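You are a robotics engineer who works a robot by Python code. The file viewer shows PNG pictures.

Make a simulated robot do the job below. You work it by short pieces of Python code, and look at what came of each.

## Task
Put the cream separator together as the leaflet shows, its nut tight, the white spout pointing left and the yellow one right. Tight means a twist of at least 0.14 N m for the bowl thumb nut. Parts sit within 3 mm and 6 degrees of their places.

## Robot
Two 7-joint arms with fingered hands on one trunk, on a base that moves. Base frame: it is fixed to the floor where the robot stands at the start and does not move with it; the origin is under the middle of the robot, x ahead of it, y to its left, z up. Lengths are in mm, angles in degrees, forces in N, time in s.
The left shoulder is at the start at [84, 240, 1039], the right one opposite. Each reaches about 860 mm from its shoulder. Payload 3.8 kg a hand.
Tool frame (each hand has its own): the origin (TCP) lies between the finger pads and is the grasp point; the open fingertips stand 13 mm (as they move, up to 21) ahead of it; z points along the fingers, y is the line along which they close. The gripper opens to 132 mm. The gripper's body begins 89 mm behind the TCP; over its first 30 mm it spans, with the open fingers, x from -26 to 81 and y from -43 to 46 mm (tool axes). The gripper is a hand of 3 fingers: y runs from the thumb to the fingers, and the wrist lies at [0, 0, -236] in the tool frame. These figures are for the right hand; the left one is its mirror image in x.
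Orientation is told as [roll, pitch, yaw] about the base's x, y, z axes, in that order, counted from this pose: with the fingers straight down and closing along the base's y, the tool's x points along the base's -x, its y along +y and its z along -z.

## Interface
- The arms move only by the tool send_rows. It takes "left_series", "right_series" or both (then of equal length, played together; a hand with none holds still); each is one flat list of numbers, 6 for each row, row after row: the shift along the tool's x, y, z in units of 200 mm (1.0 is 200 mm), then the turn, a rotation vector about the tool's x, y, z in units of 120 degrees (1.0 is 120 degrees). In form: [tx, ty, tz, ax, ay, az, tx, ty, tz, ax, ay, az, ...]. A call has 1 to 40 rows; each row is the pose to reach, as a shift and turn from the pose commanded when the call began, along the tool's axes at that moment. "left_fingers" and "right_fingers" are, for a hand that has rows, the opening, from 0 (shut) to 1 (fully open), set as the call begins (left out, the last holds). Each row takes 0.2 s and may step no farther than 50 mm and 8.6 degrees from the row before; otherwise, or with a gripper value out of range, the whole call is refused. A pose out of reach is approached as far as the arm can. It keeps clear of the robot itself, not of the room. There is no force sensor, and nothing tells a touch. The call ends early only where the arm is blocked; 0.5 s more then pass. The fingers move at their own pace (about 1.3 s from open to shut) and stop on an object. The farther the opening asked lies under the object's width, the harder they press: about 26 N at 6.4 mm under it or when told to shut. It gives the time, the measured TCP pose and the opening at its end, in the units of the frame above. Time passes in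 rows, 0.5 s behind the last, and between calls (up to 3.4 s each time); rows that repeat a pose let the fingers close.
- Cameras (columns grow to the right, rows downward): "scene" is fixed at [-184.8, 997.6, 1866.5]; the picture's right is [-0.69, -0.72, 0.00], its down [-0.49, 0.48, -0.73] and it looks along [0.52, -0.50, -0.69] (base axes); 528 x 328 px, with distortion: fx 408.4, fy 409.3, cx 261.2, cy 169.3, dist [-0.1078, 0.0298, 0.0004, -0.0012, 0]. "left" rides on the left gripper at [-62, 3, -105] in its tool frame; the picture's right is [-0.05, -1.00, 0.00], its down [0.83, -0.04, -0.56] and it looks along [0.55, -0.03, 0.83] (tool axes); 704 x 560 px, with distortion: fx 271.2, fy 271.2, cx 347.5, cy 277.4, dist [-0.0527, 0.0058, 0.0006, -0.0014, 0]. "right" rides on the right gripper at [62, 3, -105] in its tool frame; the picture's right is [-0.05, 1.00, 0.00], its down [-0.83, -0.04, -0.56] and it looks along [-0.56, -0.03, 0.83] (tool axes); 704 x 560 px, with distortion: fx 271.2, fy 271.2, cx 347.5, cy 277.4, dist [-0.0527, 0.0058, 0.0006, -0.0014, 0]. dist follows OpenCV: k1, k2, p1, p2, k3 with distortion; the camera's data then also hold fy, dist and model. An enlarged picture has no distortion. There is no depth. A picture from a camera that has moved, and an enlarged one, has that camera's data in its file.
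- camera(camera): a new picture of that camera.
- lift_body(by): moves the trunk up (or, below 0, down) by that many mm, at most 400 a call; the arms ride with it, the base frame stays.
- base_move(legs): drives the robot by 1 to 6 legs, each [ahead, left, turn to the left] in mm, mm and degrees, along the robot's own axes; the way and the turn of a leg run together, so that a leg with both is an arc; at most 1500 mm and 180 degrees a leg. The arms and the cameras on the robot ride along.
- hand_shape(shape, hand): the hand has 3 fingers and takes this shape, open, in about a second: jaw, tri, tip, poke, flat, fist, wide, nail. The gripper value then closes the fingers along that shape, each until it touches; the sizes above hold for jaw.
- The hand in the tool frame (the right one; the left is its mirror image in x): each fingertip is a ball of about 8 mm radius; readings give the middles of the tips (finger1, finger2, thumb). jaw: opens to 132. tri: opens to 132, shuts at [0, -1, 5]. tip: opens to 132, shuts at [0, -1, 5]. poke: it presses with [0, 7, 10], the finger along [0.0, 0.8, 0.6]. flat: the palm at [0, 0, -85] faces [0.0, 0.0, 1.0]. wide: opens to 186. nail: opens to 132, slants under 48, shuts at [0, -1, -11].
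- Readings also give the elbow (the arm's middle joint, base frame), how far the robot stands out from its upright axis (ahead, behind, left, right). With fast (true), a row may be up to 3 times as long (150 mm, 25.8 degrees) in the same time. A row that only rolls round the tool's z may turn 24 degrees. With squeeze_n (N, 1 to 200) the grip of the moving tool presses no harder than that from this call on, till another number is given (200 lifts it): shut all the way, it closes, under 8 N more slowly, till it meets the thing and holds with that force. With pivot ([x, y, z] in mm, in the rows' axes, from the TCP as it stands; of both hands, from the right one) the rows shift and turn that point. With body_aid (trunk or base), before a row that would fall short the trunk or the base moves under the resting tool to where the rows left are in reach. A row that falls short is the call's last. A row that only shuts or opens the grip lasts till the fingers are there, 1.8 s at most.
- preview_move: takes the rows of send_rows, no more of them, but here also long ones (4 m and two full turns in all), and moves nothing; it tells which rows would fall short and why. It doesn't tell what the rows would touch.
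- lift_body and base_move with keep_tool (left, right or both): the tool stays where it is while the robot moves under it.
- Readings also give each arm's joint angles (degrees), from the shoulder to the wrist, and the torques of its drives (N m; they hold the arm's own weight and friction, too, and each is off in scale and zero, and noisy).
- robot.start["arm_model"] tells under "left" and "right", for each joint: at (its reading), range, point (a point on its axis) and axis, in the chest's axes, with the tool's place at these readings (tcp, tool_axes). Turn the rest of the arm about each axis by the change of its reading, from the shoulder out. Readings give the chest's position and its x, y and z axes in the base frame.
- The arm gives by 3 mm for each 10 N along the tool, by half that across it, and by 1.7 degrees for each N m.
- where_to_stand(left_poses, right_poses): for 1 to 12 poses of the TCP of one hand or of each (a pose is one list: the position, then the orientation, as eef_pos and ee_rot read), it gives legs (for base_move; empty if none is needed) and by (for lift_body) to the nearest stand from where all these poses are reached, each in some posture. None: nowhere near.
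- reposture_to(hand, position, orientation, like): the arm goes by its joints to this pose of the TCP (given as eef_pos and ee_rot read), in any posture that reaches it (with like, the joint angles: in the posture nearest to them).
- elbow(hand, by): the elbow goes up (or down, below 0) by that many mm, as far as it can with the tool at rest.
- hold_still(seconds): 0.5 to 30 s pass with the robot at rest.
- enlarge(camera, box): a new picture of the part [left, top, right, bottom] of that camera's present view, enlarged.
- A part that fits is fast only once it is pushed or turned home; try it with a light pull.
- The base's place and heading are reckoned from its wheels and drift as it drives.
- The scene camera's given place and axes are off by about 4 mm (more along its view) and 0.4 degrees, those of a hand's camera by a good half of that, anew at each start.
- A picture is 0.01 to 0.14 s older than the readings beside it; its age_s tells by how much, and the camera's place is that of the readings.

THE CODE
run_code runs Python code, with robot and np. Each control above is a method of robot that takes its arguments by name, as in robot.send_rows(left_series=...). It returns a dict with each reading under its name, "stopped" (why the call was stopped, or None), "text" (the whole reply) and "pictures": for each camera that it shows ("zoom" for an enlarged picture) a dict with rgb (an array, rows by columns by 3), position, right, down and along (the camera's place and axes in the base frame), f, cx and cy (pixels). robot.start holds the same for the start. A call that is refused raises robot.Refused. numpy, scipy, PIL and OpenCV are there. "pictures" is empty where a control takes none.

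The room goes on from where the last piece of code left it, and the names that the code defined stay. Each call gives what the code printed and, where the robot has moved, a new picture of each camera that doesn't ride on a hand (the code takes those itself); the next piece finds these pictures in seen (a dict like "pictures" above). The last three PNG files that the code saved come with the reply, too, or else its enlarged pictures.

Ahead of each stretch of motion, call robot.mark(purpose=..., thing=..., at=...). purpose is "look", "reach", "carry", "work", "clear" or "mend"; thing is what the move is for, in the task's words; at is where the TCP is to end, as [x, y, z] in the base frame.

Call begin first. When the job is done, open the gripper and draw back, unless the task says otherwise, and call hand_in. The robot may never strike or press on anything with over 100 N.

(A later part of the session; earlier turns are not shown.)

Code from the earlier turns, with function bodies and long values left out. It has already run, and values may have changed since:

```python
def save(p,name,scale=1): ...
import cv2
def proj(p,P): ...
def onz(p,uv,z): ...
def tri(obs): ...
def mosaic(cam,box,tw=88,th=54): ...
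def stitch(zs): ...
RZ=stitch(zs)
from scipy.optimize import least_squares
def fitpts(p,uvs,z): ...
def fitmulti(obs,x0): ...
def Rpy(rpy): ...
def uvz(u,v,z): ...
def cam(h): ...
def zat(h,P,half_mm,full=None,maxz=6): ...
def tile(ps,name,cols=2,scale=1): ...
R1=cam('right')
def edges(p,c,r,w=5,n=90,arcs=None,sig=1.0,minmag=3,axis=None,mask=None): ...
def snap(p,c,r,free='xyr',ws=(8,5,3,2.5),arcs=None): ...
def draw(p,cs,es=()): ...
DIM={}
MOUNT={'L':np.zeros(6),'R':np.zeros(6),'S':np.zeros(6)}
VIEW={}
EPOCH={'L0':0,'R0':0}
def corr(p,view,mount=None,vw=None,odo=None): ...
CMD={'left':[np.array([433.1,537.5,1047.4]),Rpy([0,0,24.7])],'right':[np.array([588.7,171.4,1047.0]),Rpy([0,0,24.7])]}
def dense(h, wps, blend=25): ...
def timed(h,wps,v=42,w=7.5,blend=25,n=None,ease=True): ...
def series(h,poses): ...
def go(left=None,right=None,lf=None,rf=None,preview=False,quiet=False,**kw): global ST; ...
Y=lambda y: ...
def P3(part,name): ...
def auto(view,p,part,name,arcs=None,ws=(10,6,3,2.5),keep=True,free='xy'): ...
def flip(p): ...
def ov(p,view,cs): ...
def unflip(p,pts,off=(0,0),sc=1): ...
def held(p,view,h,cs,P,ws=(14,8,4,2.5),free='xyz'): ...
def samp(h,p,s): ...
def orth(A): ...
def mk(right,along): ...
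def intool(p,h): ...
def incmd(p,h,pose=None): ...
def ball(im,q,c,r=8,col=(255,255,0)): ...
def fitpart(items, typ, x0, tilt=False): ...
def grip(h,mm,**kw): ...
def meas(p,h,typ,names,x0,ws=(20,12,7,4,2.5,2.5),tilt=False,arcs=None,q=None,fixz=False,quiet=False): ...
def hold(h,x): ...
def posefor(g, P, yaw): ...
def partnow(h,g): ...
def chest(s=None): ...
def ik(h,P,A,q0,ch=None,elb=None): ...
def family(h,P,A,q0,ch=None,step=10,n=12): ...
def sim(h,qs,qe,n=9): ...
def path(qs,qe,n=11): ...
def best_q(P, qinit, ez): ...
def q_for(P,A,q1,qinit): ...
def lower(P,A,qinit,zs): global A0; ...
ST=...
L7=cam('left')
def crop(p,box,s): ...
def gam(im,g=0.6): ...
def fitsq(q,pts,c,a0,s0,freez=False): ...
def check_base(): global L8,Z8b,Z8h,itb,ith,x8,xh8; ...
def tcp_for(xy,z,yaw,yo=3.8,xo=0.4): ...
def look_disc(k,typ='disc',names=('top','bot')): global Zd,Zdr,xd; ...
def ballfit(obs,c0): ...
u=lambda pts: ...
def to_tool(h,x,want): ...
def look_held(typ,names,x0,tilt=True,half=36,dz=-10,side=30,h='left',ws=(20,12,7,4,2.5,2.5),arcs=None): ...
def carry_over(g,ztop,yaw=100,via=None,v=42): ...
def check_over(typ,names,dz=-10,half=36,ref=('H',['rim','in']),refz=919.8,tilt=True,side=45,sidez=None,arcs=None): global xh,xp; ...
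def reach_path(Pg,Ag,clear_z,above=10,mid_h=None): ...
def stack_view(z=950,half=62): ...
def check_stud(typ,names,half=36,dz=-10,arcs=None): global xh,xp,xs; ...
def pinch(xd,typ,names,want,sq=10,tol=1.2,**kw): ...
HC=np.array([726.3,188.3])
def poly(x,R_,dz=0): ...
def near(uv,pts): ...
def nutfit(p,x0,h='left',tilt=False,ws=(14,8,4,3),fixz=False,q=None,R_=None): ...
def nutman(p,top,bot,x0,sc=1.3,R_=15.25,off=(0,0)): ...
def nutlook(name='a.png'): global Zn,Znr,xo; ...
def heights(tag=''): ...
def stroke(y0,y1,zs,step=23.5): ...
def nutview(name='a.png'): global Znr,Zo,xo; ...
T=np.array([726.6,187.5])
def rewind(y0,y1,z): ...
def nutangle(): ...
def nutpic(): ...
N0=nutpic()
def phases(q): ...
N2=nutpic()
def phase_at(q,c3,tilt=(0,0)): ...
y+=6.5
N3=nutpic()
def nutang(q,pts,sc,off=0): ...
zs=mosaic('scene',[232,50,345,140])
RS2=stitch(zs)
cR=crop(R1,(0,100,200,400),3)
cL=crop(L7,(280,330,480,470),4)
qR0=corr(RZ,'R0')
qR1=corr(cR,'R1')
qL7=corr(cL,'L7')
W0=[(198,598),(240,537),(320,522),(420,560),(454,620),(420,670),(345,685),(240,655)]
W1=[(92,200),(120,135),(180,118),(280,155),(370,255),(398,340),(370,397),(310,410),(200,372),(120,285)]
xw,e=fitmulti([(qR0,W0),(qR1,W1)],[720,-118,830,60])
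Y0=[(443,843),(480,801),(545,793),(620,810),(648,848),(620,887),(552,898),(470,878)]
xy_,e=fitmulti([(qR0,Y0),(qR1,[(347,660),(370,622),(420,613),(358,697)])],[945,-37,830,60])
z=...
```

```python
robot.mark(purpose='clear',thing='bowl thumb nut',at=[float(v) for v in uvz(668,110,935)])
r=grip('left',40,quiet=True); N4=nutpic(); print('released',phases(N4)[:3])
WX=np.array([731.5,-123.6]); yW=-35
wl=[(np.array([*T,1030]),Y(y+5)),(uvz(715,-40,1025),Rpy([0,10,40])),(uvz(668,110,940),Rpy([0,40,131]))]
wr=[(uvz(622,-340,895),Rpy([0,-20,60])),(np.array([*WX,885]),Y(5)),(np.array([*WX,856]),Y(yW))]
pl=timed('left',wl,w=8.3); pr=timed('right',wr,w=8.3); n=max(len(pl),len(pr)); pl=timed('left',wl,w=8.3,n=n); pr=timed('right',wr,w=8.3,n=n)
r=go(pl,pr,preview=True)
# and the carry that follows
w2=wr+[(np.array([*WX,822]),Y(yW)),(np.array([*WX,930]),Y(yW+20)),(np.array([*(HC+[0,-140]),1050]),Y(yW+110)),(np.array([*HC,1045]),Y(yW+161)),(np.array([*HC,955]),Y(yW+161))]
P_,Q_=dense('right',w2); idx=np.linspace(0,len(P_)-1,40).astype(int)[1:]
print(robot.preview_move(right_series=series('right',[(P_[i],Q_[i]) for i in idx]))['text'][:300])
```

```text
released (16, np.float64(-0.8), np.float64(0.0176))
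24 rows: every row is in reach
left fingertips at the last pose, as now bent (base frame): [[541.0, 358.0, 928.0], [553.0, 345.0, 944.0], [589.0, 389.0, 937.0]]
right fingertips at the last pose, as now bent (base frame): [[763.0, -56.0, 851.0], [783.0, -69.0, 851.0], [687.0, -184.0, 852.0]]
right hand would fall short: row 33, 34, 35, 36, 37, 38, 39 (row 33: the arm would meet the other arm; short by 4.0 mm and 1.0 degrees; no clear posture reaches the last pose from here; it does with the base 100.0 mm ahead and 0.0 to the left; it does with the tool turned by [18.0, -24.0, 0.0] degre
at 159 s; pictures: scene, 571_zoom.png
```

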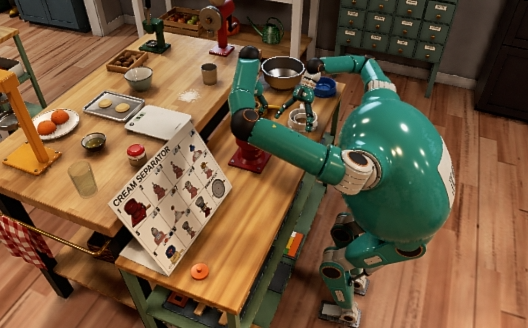

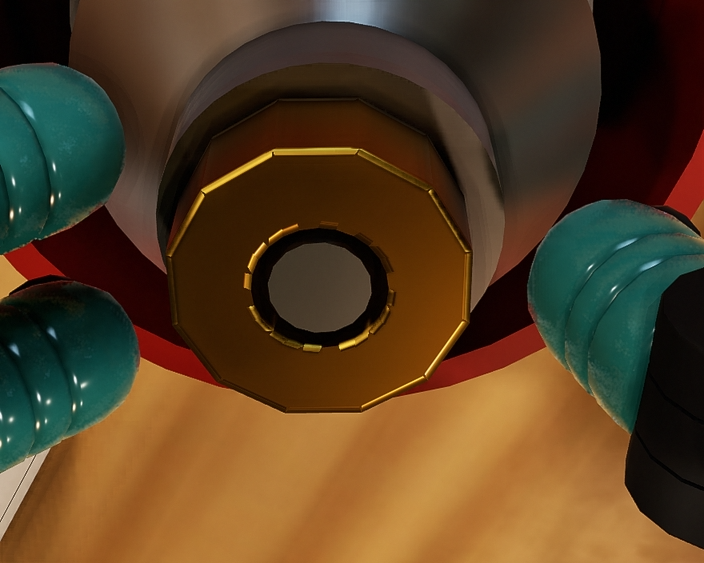

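```python
wl[0]=(np.array([*T,1036]),Y(y+3))
pl=timed('left',wl,w=8.3,blend=18); pr=timed('right',wr,w=8.3); n=max(len(pl),len(pr)); pl=timed('left',wl,w=8.3,n=n,blend=18); pr=timed('right',wr,w=8.3,n=n)
robot.mark(purpose='reach',thing='white spout',at=[float(WX[0]),float(WX[1]),822])
r=go(pl,pr)
LO=cam('left'); R9=cam('right'); Zw=zat('right',[*WX,815],85,R9); Zl=zat('left',[*WX,850],60,LO); Zl2=zat('left',[*HC,950],60,LO)
tile([R9,Zw,flip(LO),flip(Zl2)],'a.png',scale=1.3)
```

```text
left pos [566.  370.8 939.6] rot [-0.2, 40.2, 130.8] meas-cmd [ 0.5 -1.4 -0.4] [-0.05, -0.25, -0.07] w 39.1 tips [[-11.2, 28.6, 6.2], [12.0, 27.8, 4.8], [0.4, -29.3, 3.2]] 
   q [121.1, 111.4, -87.4, 126.6, -49.2, 52.4, 46.8] tq [5.43, 0.54, 6.68, 0.41, 0.2, -0.39, -0.1] elbow [173.8, 540.8, 1138.3]
right pos [ 730.4 -123.   856. ] rot [-0.1, 0.2, -35.3] meas-cmd [-1.1  0.6  0. ] [0.03, 0.22, -0.3] w 131.7 tips [[11.5, 74.6, 4.7], [-11.2, 74.2, 5.4], [0.5, -74.9, 4.4]] 
   q [62.5, 90.4, -19.6, 133.2, 98.6, -97.8, 31.3] tq [7.6, 9.28, 5.61, -0.52, 0.01, 0.1, 0.08] elbow [679.9, -415.7, 1047.3]
t 164.6 stopped None chest [308.9, 6.8, 1047.8]
at 165 s; pictures: scene, a.png
```

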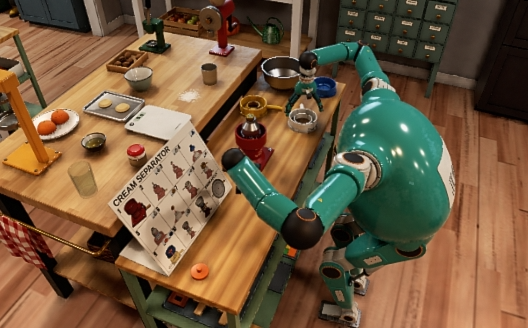

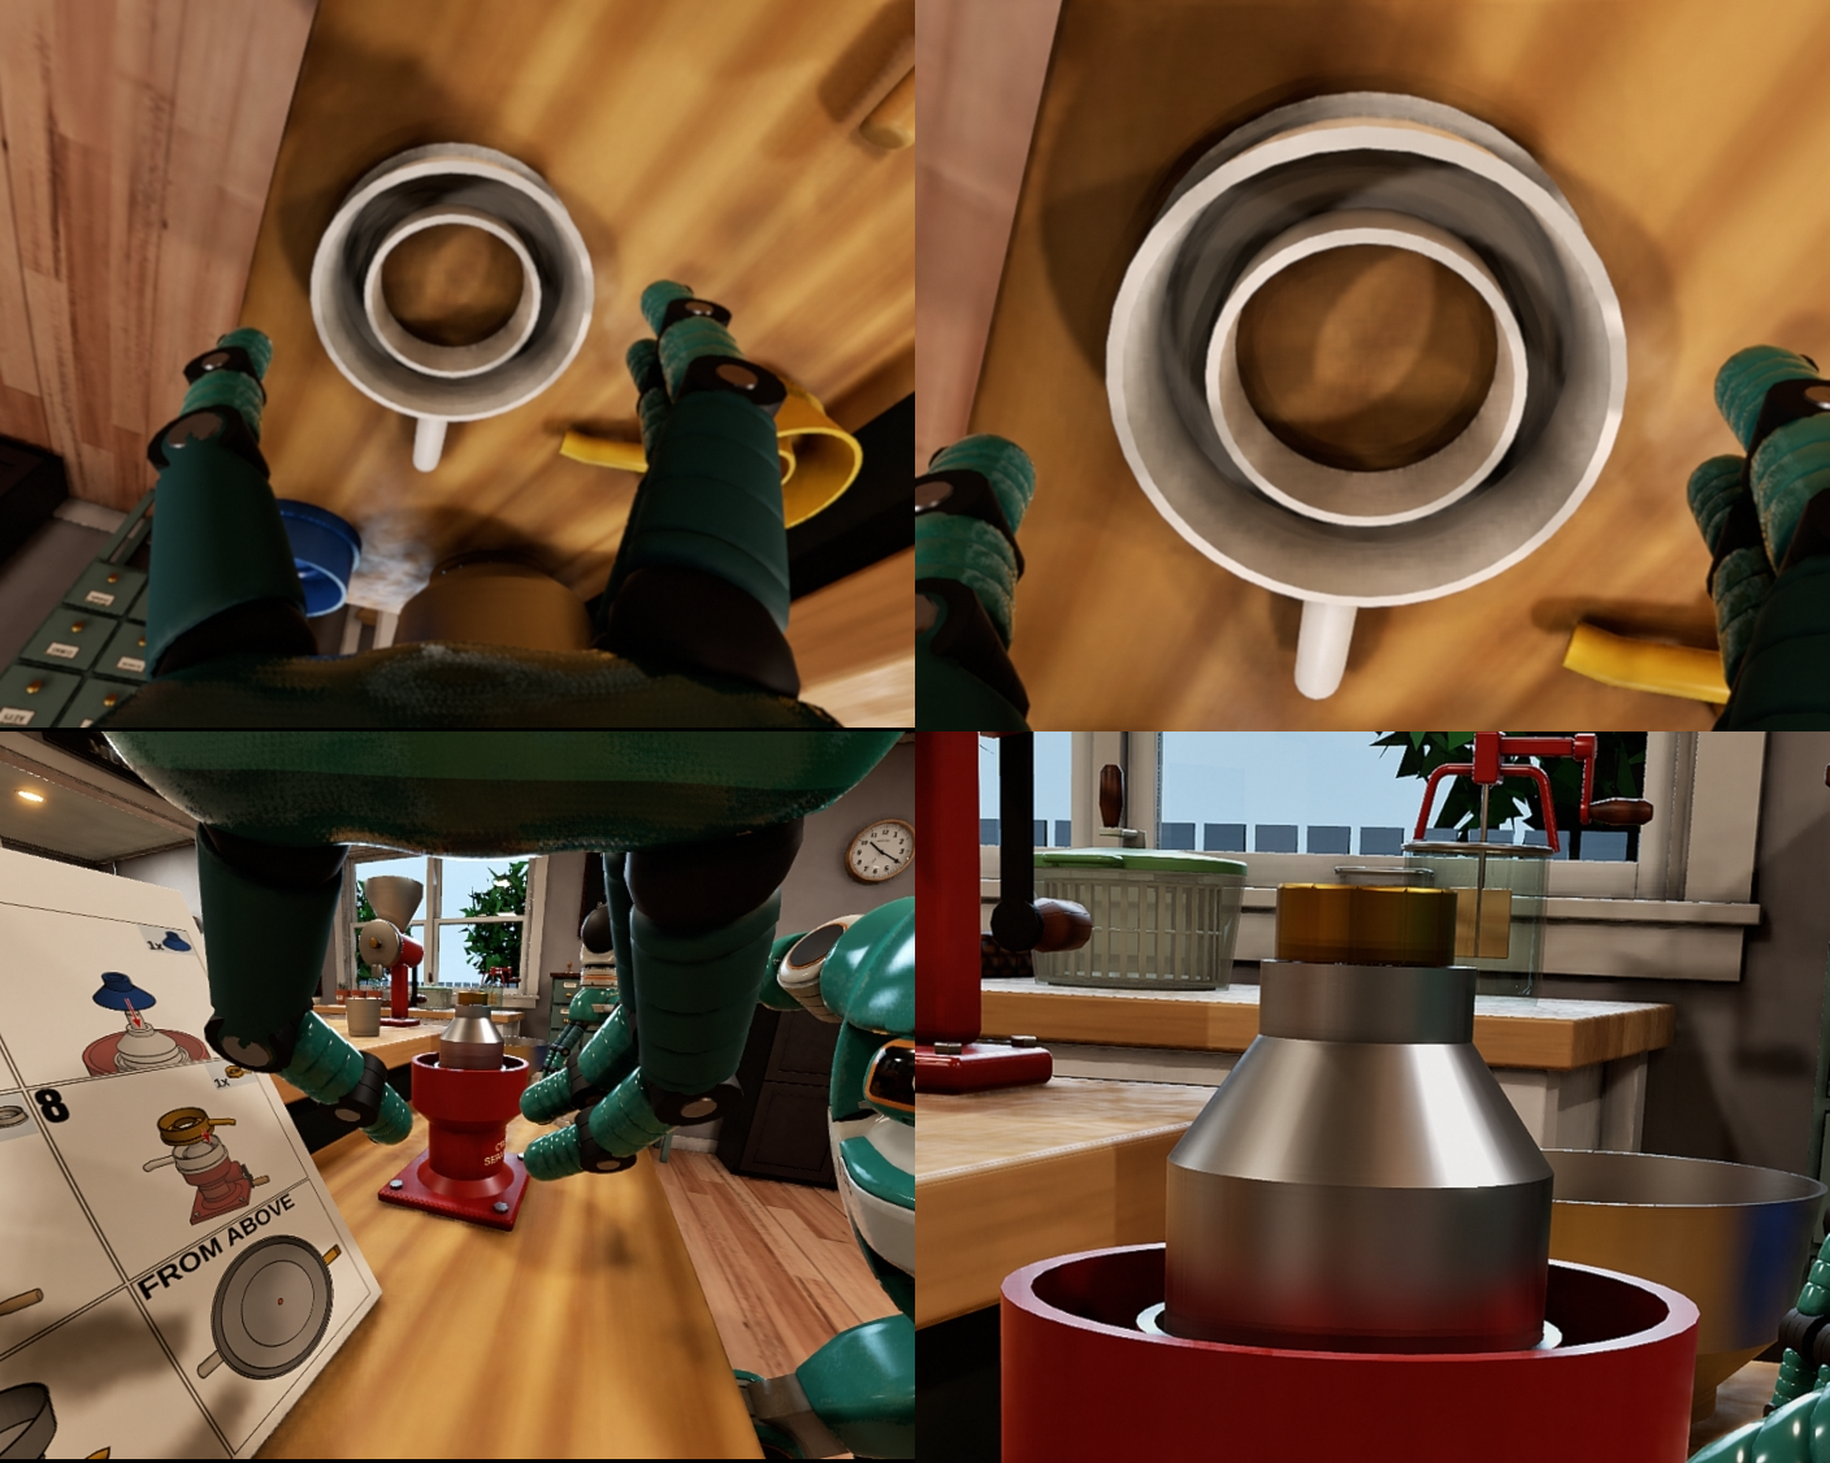

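```python
import inspect
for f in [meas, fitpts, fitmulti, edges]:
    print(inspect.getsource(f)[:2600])
tile([R9,Zw],'a.png',cols=2,scale=1.3)
```

```text
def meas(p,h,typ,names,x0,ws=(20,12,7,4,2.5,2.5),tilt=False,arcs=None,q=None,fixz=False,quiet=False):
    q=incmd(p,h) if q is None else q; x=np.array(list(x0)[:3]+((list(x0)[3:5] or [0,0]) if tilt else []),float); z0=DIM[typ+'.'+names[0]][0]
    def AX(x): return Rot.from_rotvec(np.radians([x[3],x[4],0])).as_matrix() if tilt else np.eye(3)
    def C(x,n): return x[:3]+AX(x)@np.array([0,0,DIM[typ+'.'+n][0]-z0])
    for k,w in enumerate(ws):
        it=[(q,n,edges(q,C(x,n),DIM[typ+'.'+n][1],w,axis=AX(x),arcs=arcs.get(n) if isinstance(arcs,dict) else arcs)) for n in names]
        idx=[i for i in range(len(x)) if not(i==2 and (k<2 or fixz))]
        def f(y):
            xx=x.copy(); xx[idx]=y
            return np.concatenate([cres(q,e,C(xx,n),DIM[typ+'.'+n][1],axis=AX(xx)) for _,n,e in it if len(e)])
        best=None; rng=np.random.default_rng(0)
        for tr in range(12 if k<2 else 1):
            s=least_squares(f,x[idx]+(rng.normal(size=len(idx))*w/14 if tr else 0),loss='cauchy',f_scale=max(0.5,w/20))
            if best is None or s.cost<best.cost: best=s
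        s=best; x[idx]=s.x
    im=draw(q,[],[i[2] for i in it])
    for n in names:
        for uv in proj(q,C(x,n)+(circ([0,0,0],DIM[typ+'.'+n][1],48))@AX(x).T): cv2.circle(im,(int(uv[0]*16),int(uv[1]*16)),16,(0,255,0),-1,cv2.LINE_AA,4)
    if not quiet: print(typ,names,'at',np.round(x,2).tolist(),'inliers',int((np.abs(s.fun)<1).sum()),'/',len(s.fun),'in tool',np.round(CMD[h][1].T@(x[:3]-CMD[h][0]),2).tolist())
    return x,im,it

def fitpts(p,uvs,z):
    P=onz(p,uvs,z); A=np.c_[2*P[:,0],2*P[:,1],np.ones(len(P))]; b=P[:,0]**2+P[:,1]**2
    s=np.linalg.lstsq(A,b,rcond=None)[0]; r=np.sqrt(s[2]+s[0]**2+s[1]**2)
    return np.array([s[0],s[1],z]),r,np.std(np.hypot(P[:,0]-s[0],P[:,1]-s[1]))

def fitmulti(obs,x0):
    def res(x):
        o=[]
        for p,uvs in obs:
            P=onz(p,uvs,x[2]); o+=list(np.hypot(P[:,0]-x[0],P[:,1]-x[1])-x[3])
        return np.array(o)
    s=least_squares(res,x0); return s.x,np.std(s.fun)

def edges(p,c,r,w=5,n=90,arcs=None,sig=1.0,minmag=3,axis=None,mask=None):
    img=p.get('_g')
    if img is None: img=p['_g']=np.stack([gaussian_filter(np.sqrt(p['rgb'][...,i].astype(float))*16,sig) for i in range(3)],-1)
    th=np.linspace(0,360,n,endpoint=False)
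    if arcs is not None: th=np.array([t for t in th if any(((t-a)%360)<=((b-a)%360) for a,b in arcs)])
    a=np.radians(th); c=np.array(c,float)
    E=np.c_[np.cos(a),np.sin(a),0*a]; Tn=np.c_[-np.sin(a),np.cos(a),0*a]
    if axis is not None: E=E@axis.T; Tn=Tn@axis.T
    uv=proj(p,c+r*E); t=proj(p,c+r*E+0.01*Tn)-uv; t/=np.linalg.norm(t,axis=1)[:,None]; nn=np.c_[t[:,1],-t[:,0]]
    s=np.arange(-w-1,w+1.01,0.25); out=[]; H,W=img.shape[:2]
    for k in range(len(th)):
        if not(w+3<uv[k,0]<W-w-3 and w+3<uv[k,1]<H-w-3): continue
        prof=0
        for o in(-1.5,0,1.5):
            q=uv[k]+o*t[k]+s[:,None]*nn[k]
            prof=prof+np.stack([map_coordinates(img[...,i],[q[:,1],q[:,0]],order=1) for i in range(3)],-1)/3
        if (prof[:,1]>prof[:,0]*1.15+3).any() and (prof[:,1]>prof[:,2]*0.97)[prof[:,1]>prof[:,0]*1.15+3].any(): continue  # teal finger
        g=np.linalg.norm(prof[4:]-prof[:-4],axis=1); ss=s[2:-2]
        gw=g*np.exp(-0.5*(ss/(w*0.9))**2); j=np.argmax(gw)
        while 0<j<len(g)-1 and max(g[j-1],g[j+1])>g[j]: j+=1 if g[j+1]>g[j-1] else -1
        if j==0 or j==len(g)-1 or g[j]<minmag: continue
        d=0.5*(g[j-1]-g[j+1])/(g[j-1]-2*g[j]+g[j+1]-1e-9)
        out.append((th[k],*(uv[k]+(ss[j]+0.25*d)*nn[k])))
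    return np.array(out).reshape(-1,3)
at 165 s; pictures: a.png
```

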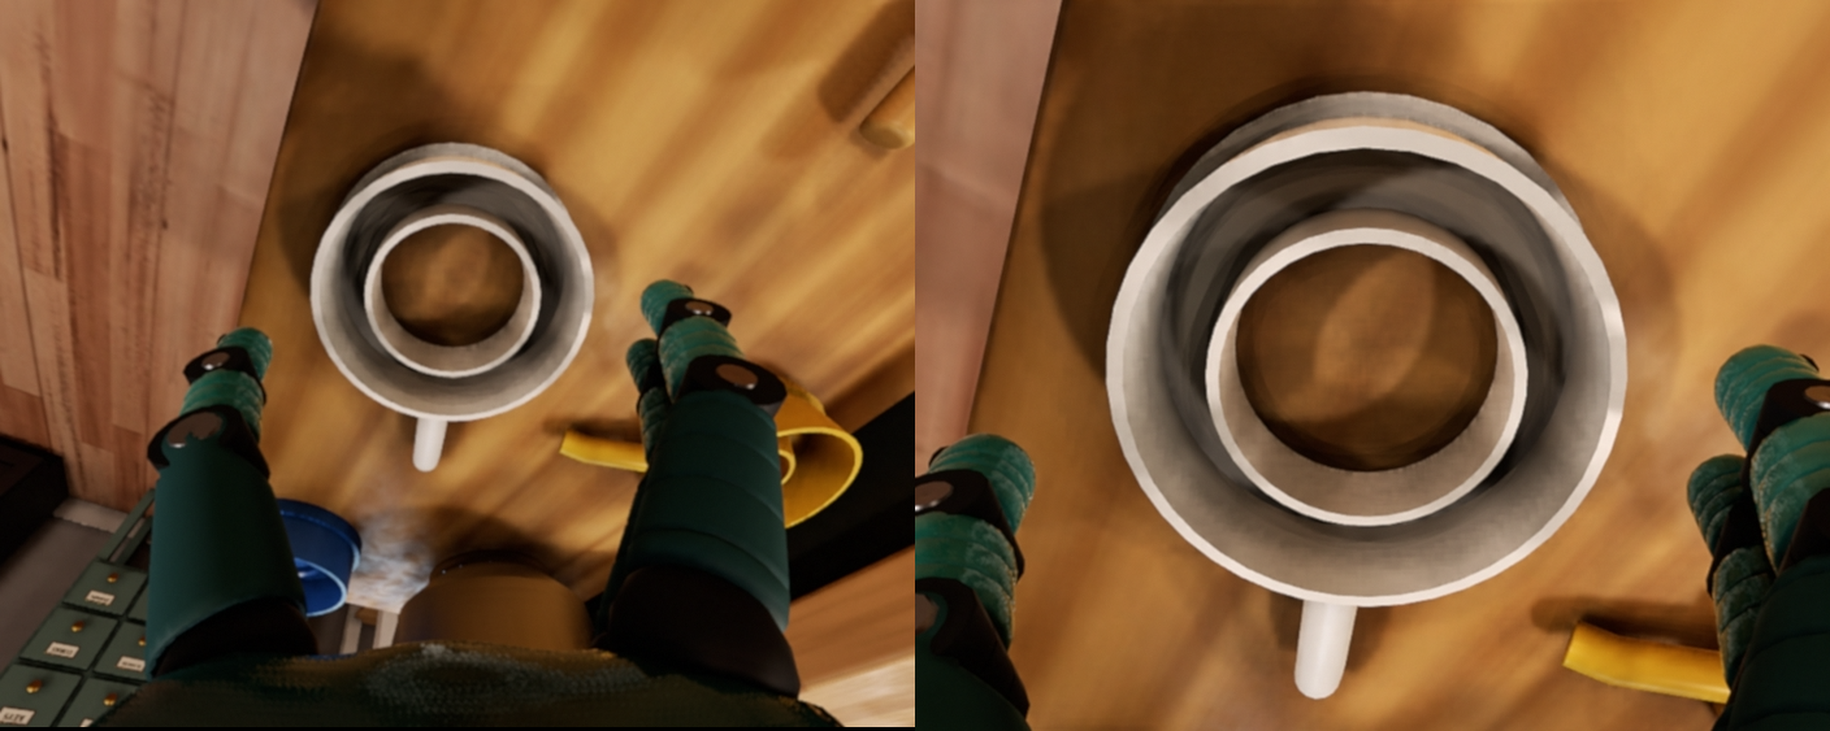

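```python
q=incmd(Zw,'right')
cv=lambda pts:[((x-915)/1.3,y/1.3) for x,y in pts]
for z in (820,825.5,830):
    print(z,fitpts(q,cv([(1106,360),(1370,125),(1628,355),(1365,607)]),z),fitpts(q,cv([(1206,375),(1365,227),(1528,375),(1368,525)]),z))
c,r,_=fitpts(q,cv([(1106,360),(1370,125),(1628,355),(1365,607)]),825.5)
xo,eo,s=snap(q,c,r,ws=(5,3,2.5)); print(xo,s,len(eo))
xi,ei,s=snap(q,c,r-5,ws=(4,3,2.5)); print(xi,s,len(ei))
# inner ring: same xy, z and r free
x2,e2,s=snap(q,[xo[0],xo[1],818],38,free='zr',ws=(8,5,3,2.5)); print(x2,s,len(e2))
x3,e3,s=snap(q,[xo[0],xo[1],x2[2]],x2[3]-3.5,free='zr',ws=(3,2.5,2)); print(x3,s,len(e3))
tile([draw(q,[xo,xi,x2,x3],[eo,ei,e2,e3])],'a.png',cols=1,scale=1.8)
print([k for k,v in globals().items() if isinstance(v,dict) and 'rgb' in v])
print(ST['text'])
```

```text
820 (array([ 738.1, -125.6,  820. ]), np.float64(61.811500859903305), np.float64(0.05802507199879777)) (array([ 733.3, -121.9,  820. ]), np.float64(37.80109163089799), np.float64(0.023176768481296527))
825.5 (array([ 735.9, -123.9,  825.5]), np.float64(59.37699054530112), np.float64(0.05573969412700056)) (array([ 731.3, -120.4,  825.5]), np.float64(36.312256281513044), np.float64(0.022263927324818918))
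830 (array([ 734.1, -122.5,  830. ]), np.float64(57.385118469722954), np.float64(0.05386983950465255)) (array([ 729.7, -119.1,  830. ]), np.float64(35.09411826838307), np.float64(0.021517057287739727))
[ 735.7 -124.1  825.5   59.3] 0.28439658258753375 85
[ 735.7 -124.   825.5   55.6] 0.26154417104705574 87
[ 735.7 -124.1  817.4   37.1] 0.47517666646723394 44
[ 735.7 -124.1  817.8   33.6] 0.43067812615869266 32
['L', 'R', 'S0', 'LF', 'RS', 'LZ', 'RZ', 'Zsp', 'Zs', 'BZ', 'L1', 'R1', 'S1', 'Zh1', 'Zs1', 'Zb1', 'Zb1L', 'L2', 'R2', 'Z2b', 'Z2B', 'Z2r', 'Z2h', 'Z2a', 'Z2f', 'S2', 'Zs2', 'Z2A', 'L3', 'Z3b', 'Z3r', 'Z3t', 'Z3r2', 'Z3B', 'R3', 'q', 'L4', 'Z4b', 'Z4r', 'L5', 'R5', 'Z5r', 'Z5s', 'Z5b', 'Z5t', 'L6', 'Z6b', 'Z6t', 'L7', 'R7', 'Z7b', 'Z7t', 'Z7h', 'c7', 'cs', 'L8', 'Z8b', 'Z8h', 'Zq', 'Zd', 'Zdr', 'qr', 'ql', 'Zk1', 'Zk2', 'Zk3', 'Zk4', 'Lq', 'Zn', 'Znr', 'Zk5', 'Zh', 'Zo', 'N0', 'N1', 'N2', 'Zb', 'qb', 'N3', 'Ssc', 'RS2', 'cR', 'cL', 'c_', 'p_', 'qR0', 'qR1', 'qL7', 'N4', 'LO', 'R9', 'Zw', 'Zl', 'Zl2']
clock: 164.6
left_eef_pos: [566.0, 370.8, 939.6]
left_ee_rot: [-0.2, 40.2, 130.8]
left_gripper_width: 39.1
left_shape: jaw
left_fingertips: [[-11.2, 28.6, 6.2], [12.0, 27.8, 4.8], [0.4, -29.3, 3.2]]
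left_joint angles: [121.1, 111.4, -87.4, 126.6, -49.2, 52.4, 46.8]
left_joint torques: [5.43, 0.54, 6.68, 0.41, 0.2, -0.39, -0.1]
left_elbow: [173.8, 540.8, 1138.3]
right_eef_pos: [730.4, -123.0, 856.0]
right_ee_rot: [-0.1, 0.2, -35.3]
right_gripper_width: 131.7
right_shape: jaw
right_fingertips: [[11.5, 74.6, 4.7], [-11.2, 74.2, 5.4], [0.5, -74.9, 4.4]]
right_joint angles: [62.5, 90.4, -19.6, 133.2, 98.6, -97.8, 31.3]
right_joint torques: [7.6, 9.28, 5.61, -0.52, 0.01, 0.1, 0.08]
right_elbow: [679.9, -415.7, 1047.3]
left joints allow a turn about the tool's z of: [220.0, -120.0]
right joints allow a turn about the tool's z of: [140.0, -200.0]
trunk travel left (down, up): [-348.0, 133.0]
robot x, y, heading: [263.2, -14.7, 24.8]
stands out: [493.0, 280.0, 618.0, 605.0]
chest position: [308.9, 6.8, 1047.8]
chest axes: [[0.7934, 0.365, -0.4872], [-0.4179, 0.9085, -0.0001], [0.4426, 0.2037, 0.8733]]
at 165 s; pictures: a.png
```

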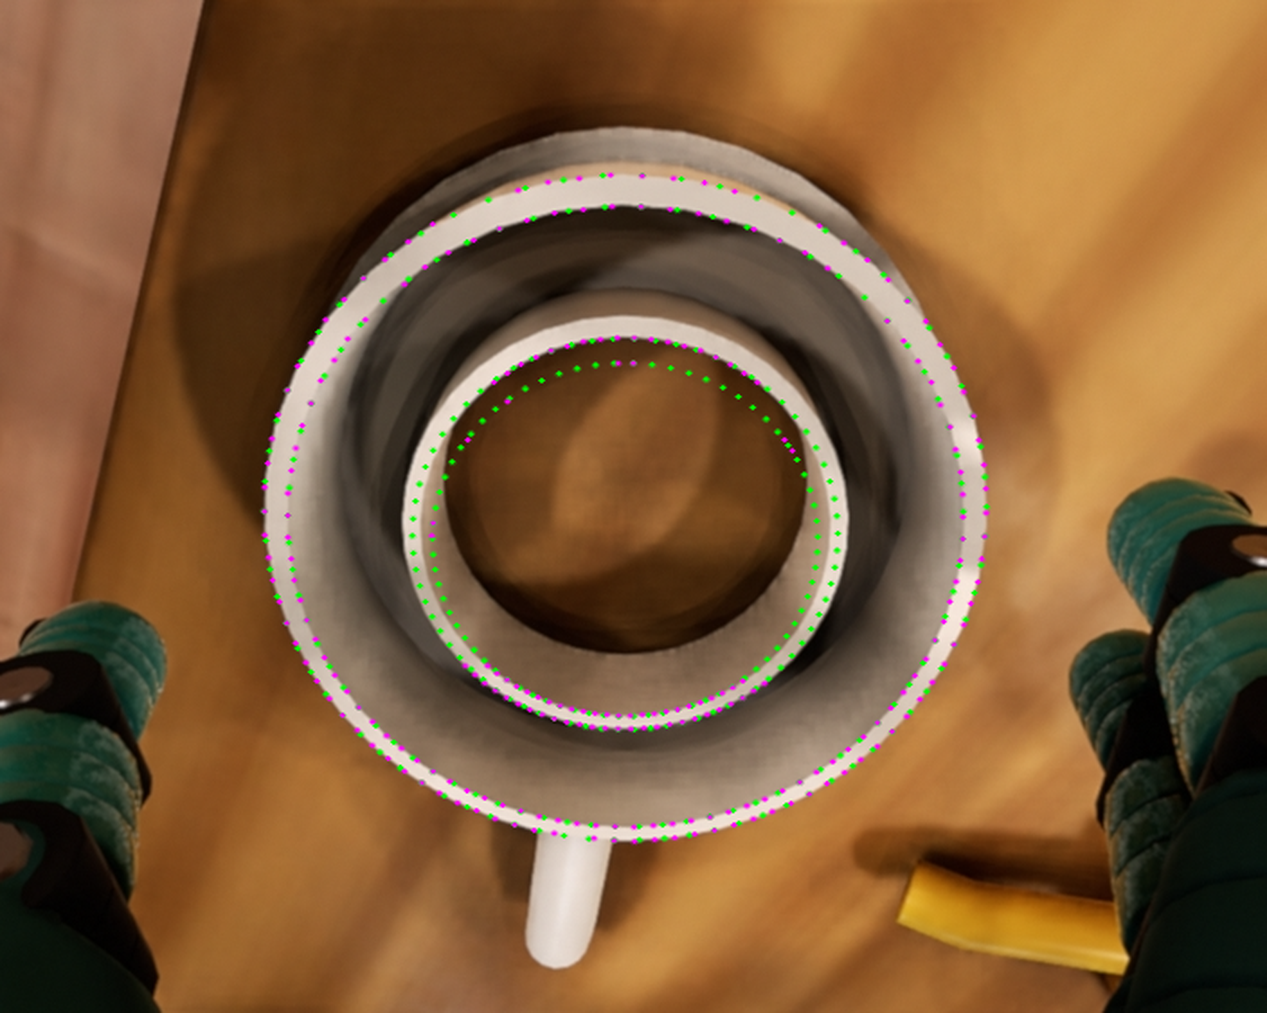

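```python
Ssc=cam('scene')
Zsw=zat('scene',[735,-124,805],110,full=Ssc)
LO=cam('left')
Zlw=zat('left',[735,-124,805],110,full=LO)
print(proj(LO,[735,-124,805]))
tile([Zsw,flip(Zlw) if False else Zlw],'a.png',cols=2,scale=1.3)
print(list(VIEW.keys()),MOUNT,EPOCH)
```

```text
[[254.3 273.3]]
['L0', 'L1', 'R0', 'R1', 'L2', 'R2'] {'L': array([ 1.8,  0.2, -3.1, -0.2, -0.2, -0.1]), 'R': array([ 2.2, -2.7, -0.2,  0. , -0. , -0.1]), 'S': array([0., 0., 0., 0., 0., 0.])} {'L0': 0, 'R0': 0}
at 165 s; pictures: a.png
```

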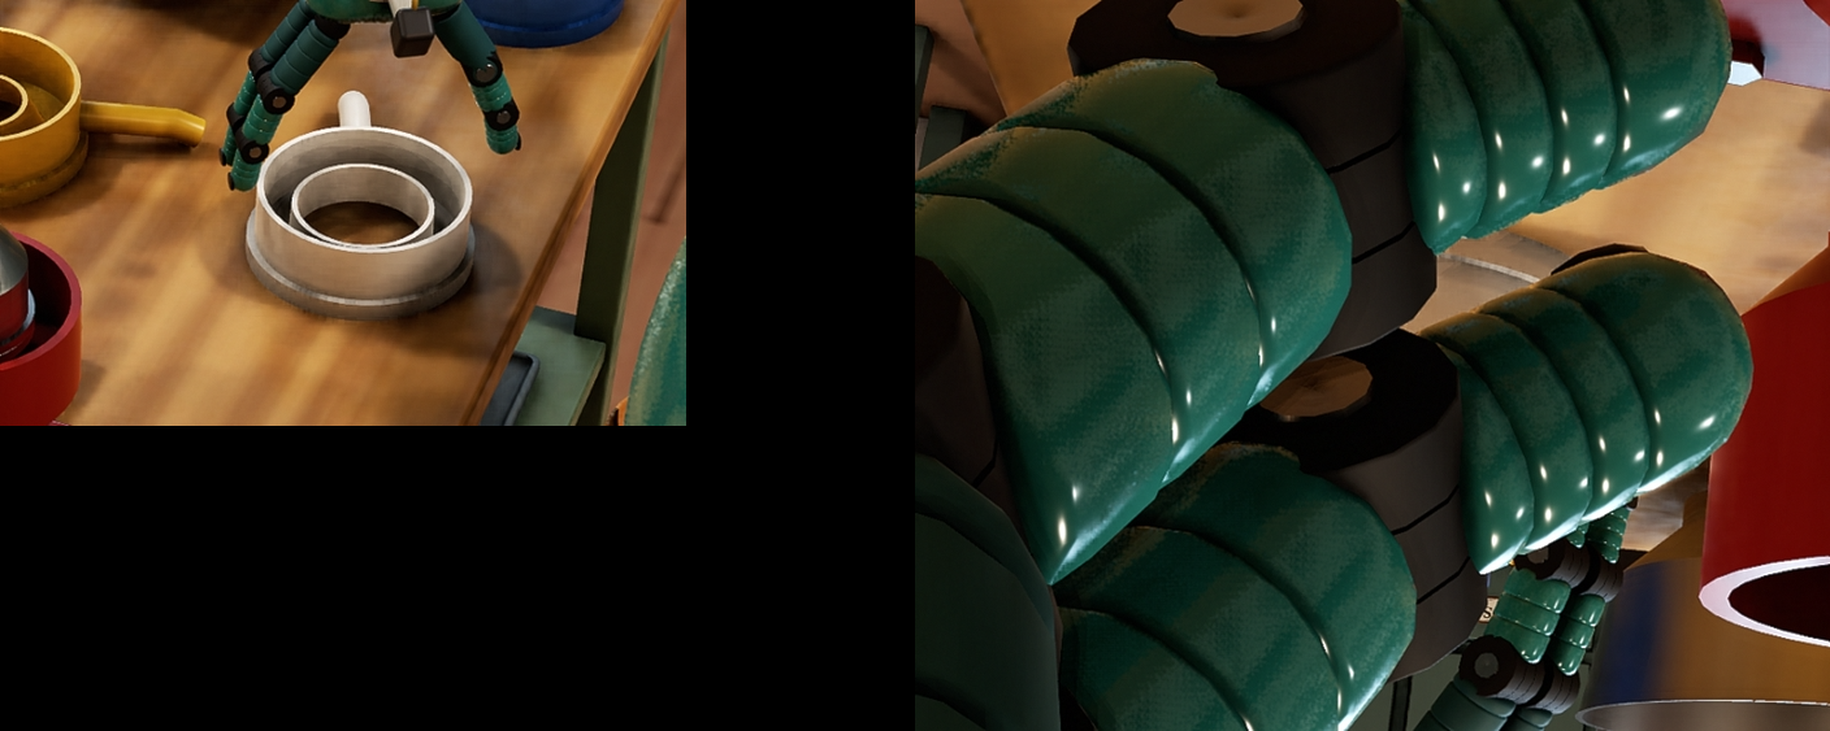

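```python
qs=Zsw
c,r,_=fitpts(qs,[(x/1.3,y/1.3) for x,y in [(257,190),(365,126),(472,195),(365,252)]],825.5); print(c,r)
xs,es,s=snap(qs,c,r,ws=(4,3,2.5,2)); print(xs,s,len(es))
# skirt bottom: same xy
az=np.degrees(np.arctan2(*(qs['position'][:2]-xs[:2])[::-1])); print(az)
arc=[((az-75)%360,(az+75)%360)]
xb,eb,s=snap(qs,[xs[0],xs[1],779],66,free='zr',ws=(3,2.5,2),arcs=arc); print(xb,s,len(eb))
xt,et,s=snap(qs,[xs[0],xs[1],789],66,free='zr',ws=(3,2.5,2),arcs=arc); print(xt,s,len(et))
x4,e4,s=snap(qs,[xs[0],xs[1],816],39,free='zr',ws=(4,3,2.5,2)); print(x4,s,len(e4))
big=crop(qs,(150,60,400,280),4)
q=incmd(Zw,'right')
x2,e2,s=snap(q,[xo[0],xo[1],814],39.5,free='zr',ws=(5,3,2.5)); print(x2,s,len(e2))
x3,e3,s=snap(q,[xo[0],xo[1],x2[2]],x2[3]-3,free='zr',ws=(3,2.5,2)); print(x3,s,len(e3))
tile([draw(big,[xs,xb,xt,x4]),draw(q,[xo,xi,x2,x3],[eo,ei,e2,e3])],'a.png',cols=2,scale=0.95)
```

```text
[ 725.5 -130.7  825.5] 59.71715013243248
[ 725.7 -130.7  825.5   59.9] 0.20870906232879904 81
128.90117033325154
[ 725.7 -130.7  780.7   67.1] 0.441713202800689 20
[ 725.7 -130.7  790.5   67.6] 0.5033515426280583 14
[ 725.7 -130.7  815.1   38.2] 0.38903794366967587 67
[ 735.7 -124.1  813.7   39.6] 0.2692307925530231 88
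[ 735.7 -124.1  813.6   36.3] 0.19467517753258487 88
at 165 s; pictures: a.png
```

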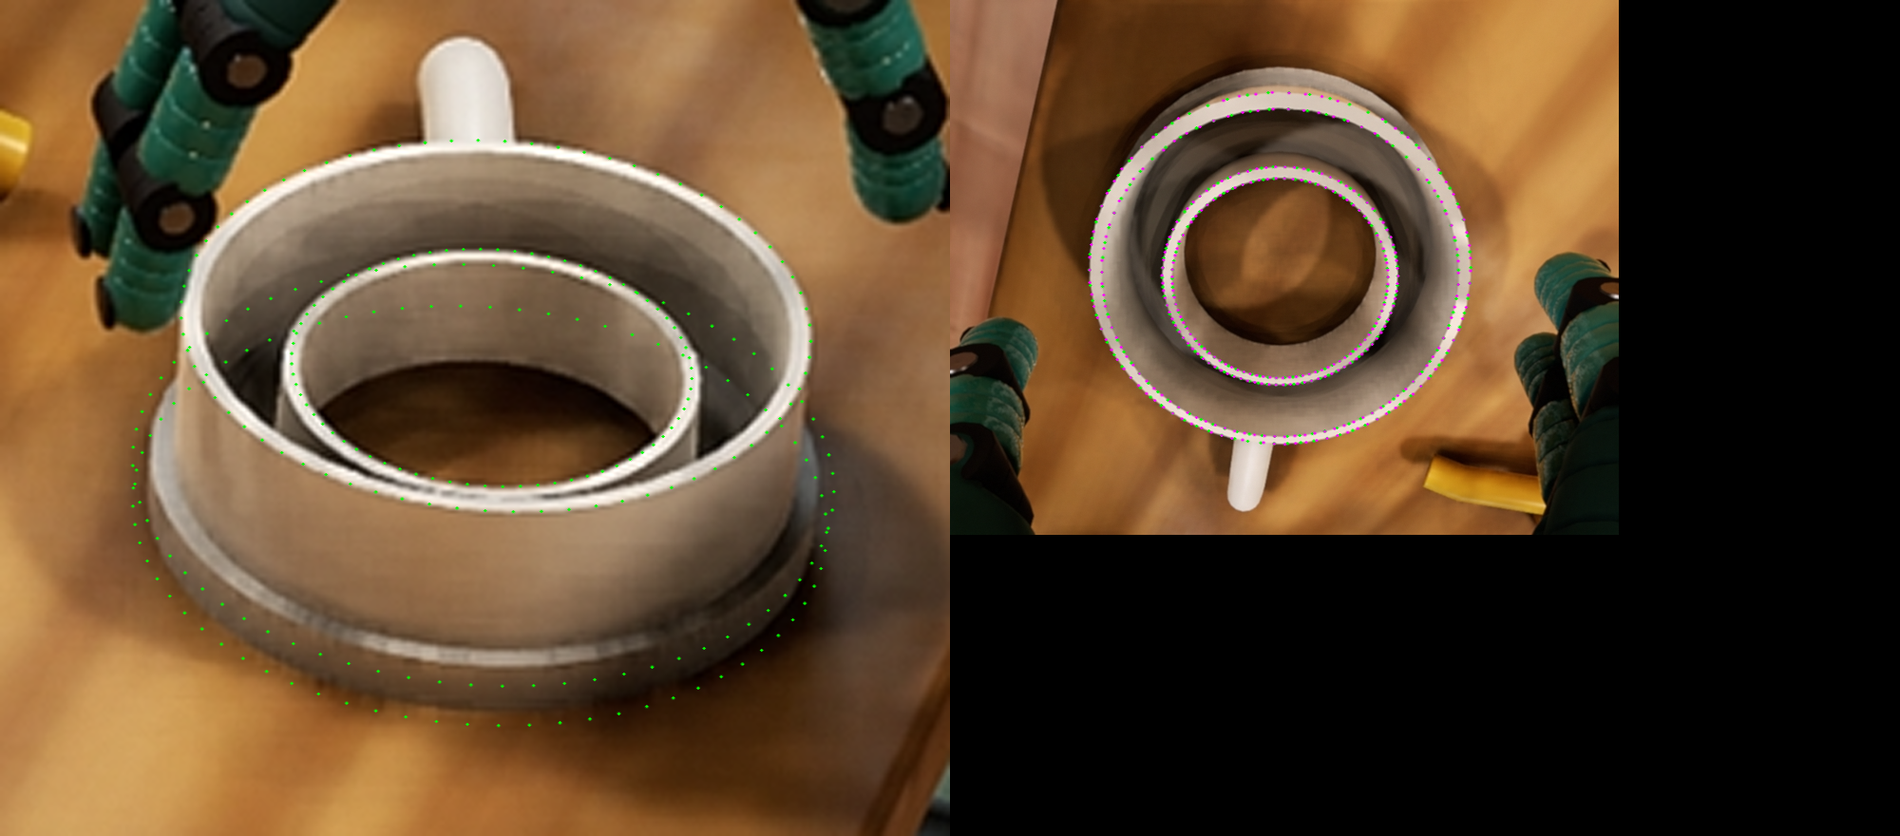

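```python
def pick(p,pts,s,off=(0,0)): return [((x-off[0])/s,(y-off[1])/s) for x,y in pts]
def fitzr(p,xy,uvs,z0,r0):
    def f(y):
        P=onz(p,uvs,y[0]); return np.hypot(P[:,0]-xy[0],P[:,1]-xy[1])-y[1]
    s=least_squares(f,[z0,r0]); return np.round(s.x,1),np.round(np.std(s.fun),2)
print('skirt top',fitzr(big,xs[:2],pick(big,[(149,465),(200,565),(330,641),(490,667),(650,645),(790,550),(820,480)],0.95),790,64))
print('skirt bot',fitzr(big,xs[:2],pick(big,[(160,535),(230,632),(350,692),(500,711),(640,695),(760,630)],0.95),780,64))
# tube direction
q=incmd(Zw,'right')
for z in (795,800):
    P=onz(q,[((x)/1.8,y/1.8) for x,y in [(573,850),(565,895),(557,940)]],z); d=P[:,:2]-xo[:2]; print(z,np.degrees(np.arctan2(d[:,1],d[:,0])),np.linalg.norm(d,axis=1))
print(CMD['right'][1].T@(xo[:3]-CMD['right'][0]))
# fingertips in the right picture
A=CMD['right'][1]; tips=[CMD['right'][0]+A@np.array(t) for t in ST['right_fingertips']]
qf=incmd(R9,'right'); im=np.ascontiguousarray(R9['rgb'].astype(np.uint8)).copy()
big2=crop(qf,(100,170,620,380),3); im=np.ascontiguousarray(big2['rgb'].astype(np.uint8)).copy()
for t in tips:
    d=(t-big2['position']); d/=np.linalg.norm(d); a=np.cross(d,[0,0,1]); a/=np.linalg.norm(a); b=np.cross(d,a)
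    for th in np.linspace(0,2*np.pi,40):
        uv=proj(big2,t+8*(a*np.cos(th)+b*np.sin(th)))[0]; cv2.circle(im,(int(uv[0]),int(uv[1])),1,(255,0,255),-1)
tile([im],'a.png',cols=1)
```

```text
skirt top (array([792.3,  64.4]), np.float64(0.7))
skirt bot (array([780.3,  63. ]), np.float64(0.38))
795 [-45.9 -46.1 -46.2] [ 92.7 109.2 127.1]
800 [-46.1 -46.3 -46.4] [ 87.8 103.8 121.2]
[-3.7  2.  30.5]
at 165 s; pictures: a.png
```

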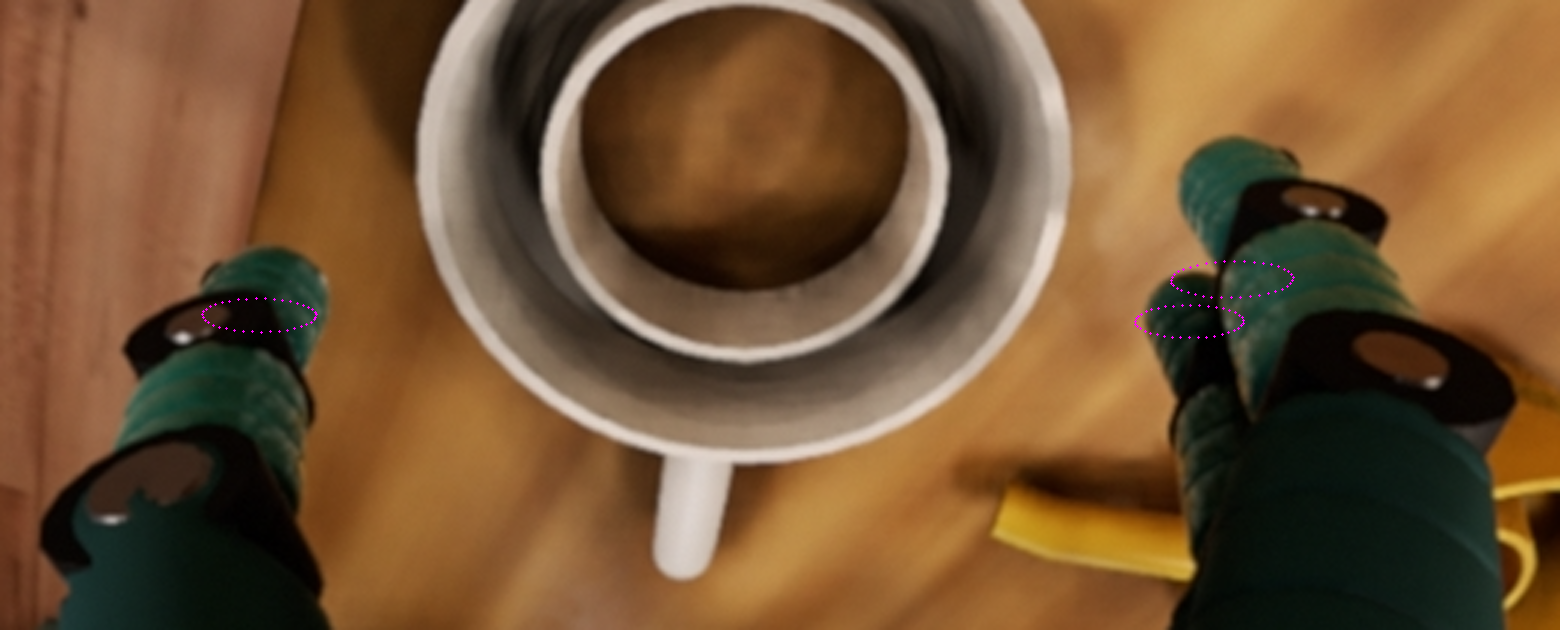

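```python
def crop(p,box,s):
    x0,y0,x1,y1=box; q=dict(p); q.pop('_g',None)
    q['rgb']=cv2.resize(p['rgb'][y0:y1,x0:x1],None,fx=s,fy=s,interpolation=cv2.INTER_CUBIC)
    q['f']=p['f']*s; q['cx']=(p['cx']-x0+0.5)*s-0.5; q['cy']=(p['cy']-y0+0.5)*s-0.5
    if 'fy' in p: q['fy']=p['fy']*s
    return q
def balls(p,tips,r=8,col=(255,0,255)):
    im=np.ascontiguousarray(p['rgb'].astype(np.uint8)).copy()
    for t in tips:
        d=(t-p['position']); d/=np.linalg.norm(d); a=np.cross(d,[0.3,0.2,1]); a/=np.linalg.norm(a); b=np.cross(d,a)
        for th in np.linspace(0,2*np.pi,40):
            uv=proj(p,t+r*(a*np.cos(th)+b*np.sin(th)))[0]
            if np.all(np.abs(uv)<1e4): cv2.circle(im,(int(uv[0]),int(uv[1])),1,col,-1)
    return im
print({k:(v if k!='rgb' else None) for k,v in Zw.items() if k!='_g'})
tips=[CMD['right'][0]+A@np.array(t) for t in ([12,74.4,5],[-12,74.4,5],[0,-75,4])]
z1=incmd(zat('right',tips[0]*0.5+tips[1]*0.5,25,full=R9),'right'); z2=incmd(zat('right',tips[2],25,full=R9),'right')
tile([balls(z2,tips),balls(z1,tips)],'a.png',cols=2,scale=1.2)
```

```text
{'position': array([682.1, -85.9, 962.3]), 'right': array([ 0.6,  0.8, -0. ]), 'down': array([ 0.7, -0.5,  0.6]), 'along': array([ 0.4, -0.3, -0.8]), 'f': 493.4, 'cx': 346.1, 'cy': 381.7, 'age_s': 0.097, 'rgb': None}
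at 165 s; pictures: a.png
```

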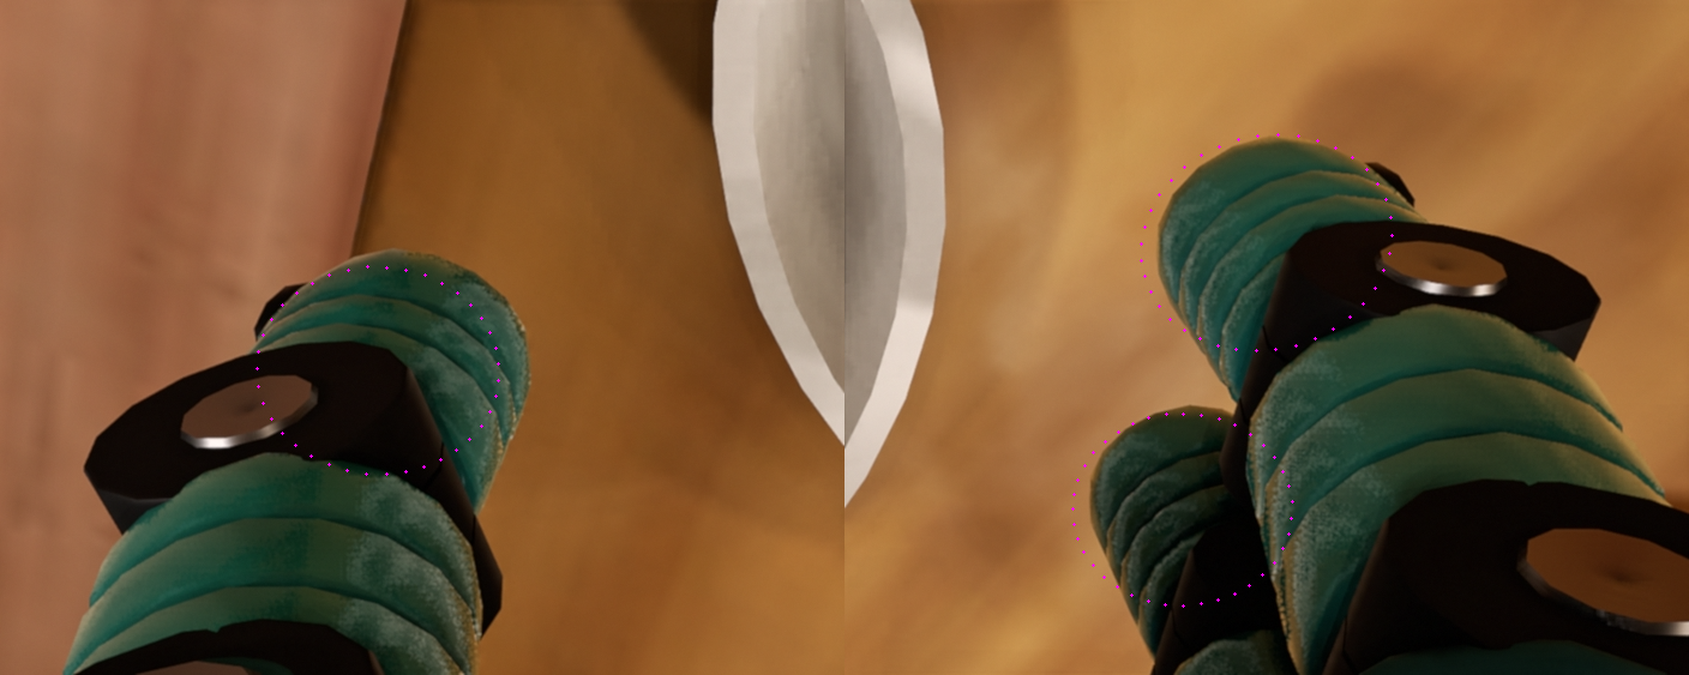

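```python
MOUNT['R'][0]=1.0
DIM.update({'w.rim':np.array([824.0,60.0]),'w.in':np.array([824.0,56.3]),'w.io':np.array([812.2,40.1]),'w.ii':np.array([812.2,36.7]),'w.skt':np.array([790.5,64.3]),'w.skb':np.array([778.4,64.3])})
xw,im,_=meas(Zw,'right','w',['rim','in','io','ii'],[735.5,-125.3,824.2],ws=(5,4,3,2.5))
Pg,Ag=tcp_for(xw[:2],819.0,-35,yo=0.5,xo=0); print(Pg)
HC=np.array([726.3,188.2])
def mix(a,b,f): return np.array(a)*(1-f)+np.array(b)*f
wps=[(Pg,Ag),(Pg+[0,0,60],Y(-30)),(np.r_[mix(Pg[:2],HC,0.45),1030],Y(60)),(np.r_[mix(Pg[:2],HC,0.7),1045],Y(105)),(np.r_[HC,1042],Y(125)),(np.r_[HC,952],Y(125))]
rows=timed('right',wps,ease=False); print(len(rows))
r=go(right=rows,preview=True)
```

```text
w ['rim', 'in', 'io', 'ii'] at [735.63, -125.46, 823.8] inliers 348 / 357 in tool [-4.45, 0.85, 32.2]
[ 735.3 -125.9  819. ]
25
25 rows: every row is in reach
right fingertips at the last pose, as now bent (base frame): [[672.0, 137.0, 947.0], [658.0, 156.0, 947.0], [787.0, 232.0, 948.0]]
at 165 s; pictures: scene
```

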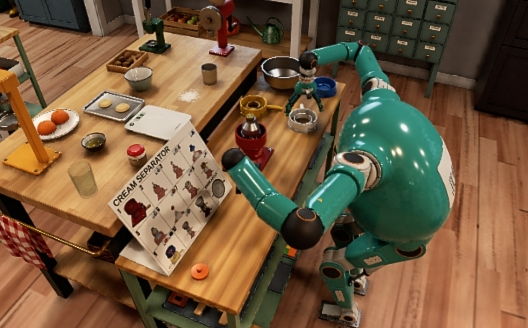

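```python
robot.mark(purpose='reach',thing='white spout',at=[float(v) for v in Pg])
P0=CMD['right'][0].copy()
rows=timed('right',[(np.r_[Pg[:2],842],Ag),(Pg,Ag)],v=20,blend=8)
print(len(rows),[np.round(r[0],1).tolist() for r in rows])
go(right=rows)
R10=cam('right'); Zw=zat('right',[735.6,-125.5,815],85,full=R10)
xw1,im,_=meas(Zw,'right','w',['rim','in','io','ii'],xw,ws=(8,5,4,3,2.5))
tile([im],'a.png',cols=1,scale=1.3)
```

```text
3 [[734.1, -125.2, 845.7], [735.3, -125.9, 827.9], [735.3, -125.9, 819.0]]
right pos [ 733.4 -123.8  816.6] rot [-0.1, 0.2, -35.2] meas-cmd [-1.9  2.1 -2.4] [0.03, 0.22, -0.2] w 131.7 tips [[11.5, 74.6, 4.7], [-11.2, 74.2, 5.4], [0.5, -74.9, 4.4]] 
   q [57.6, 89.0, -22.2, 133.3, 92.2, -93.9, 30.1] tq [6.83, 9.87, 5.96, 0.49, -0.04, 0.16, 0.13] elbow [679.8, -418.3, 1033.4]
t 165.5 stopped None chest [309.0, 6.8, 1047.8]
w ['rim', 'in', 'io', 'ii'] at [735.89, -125.98, 825.48] inliers 346 / 351 in tool [-0.51, 0.22, -6.48]
at 165 s; pictures: scene, a.png
```

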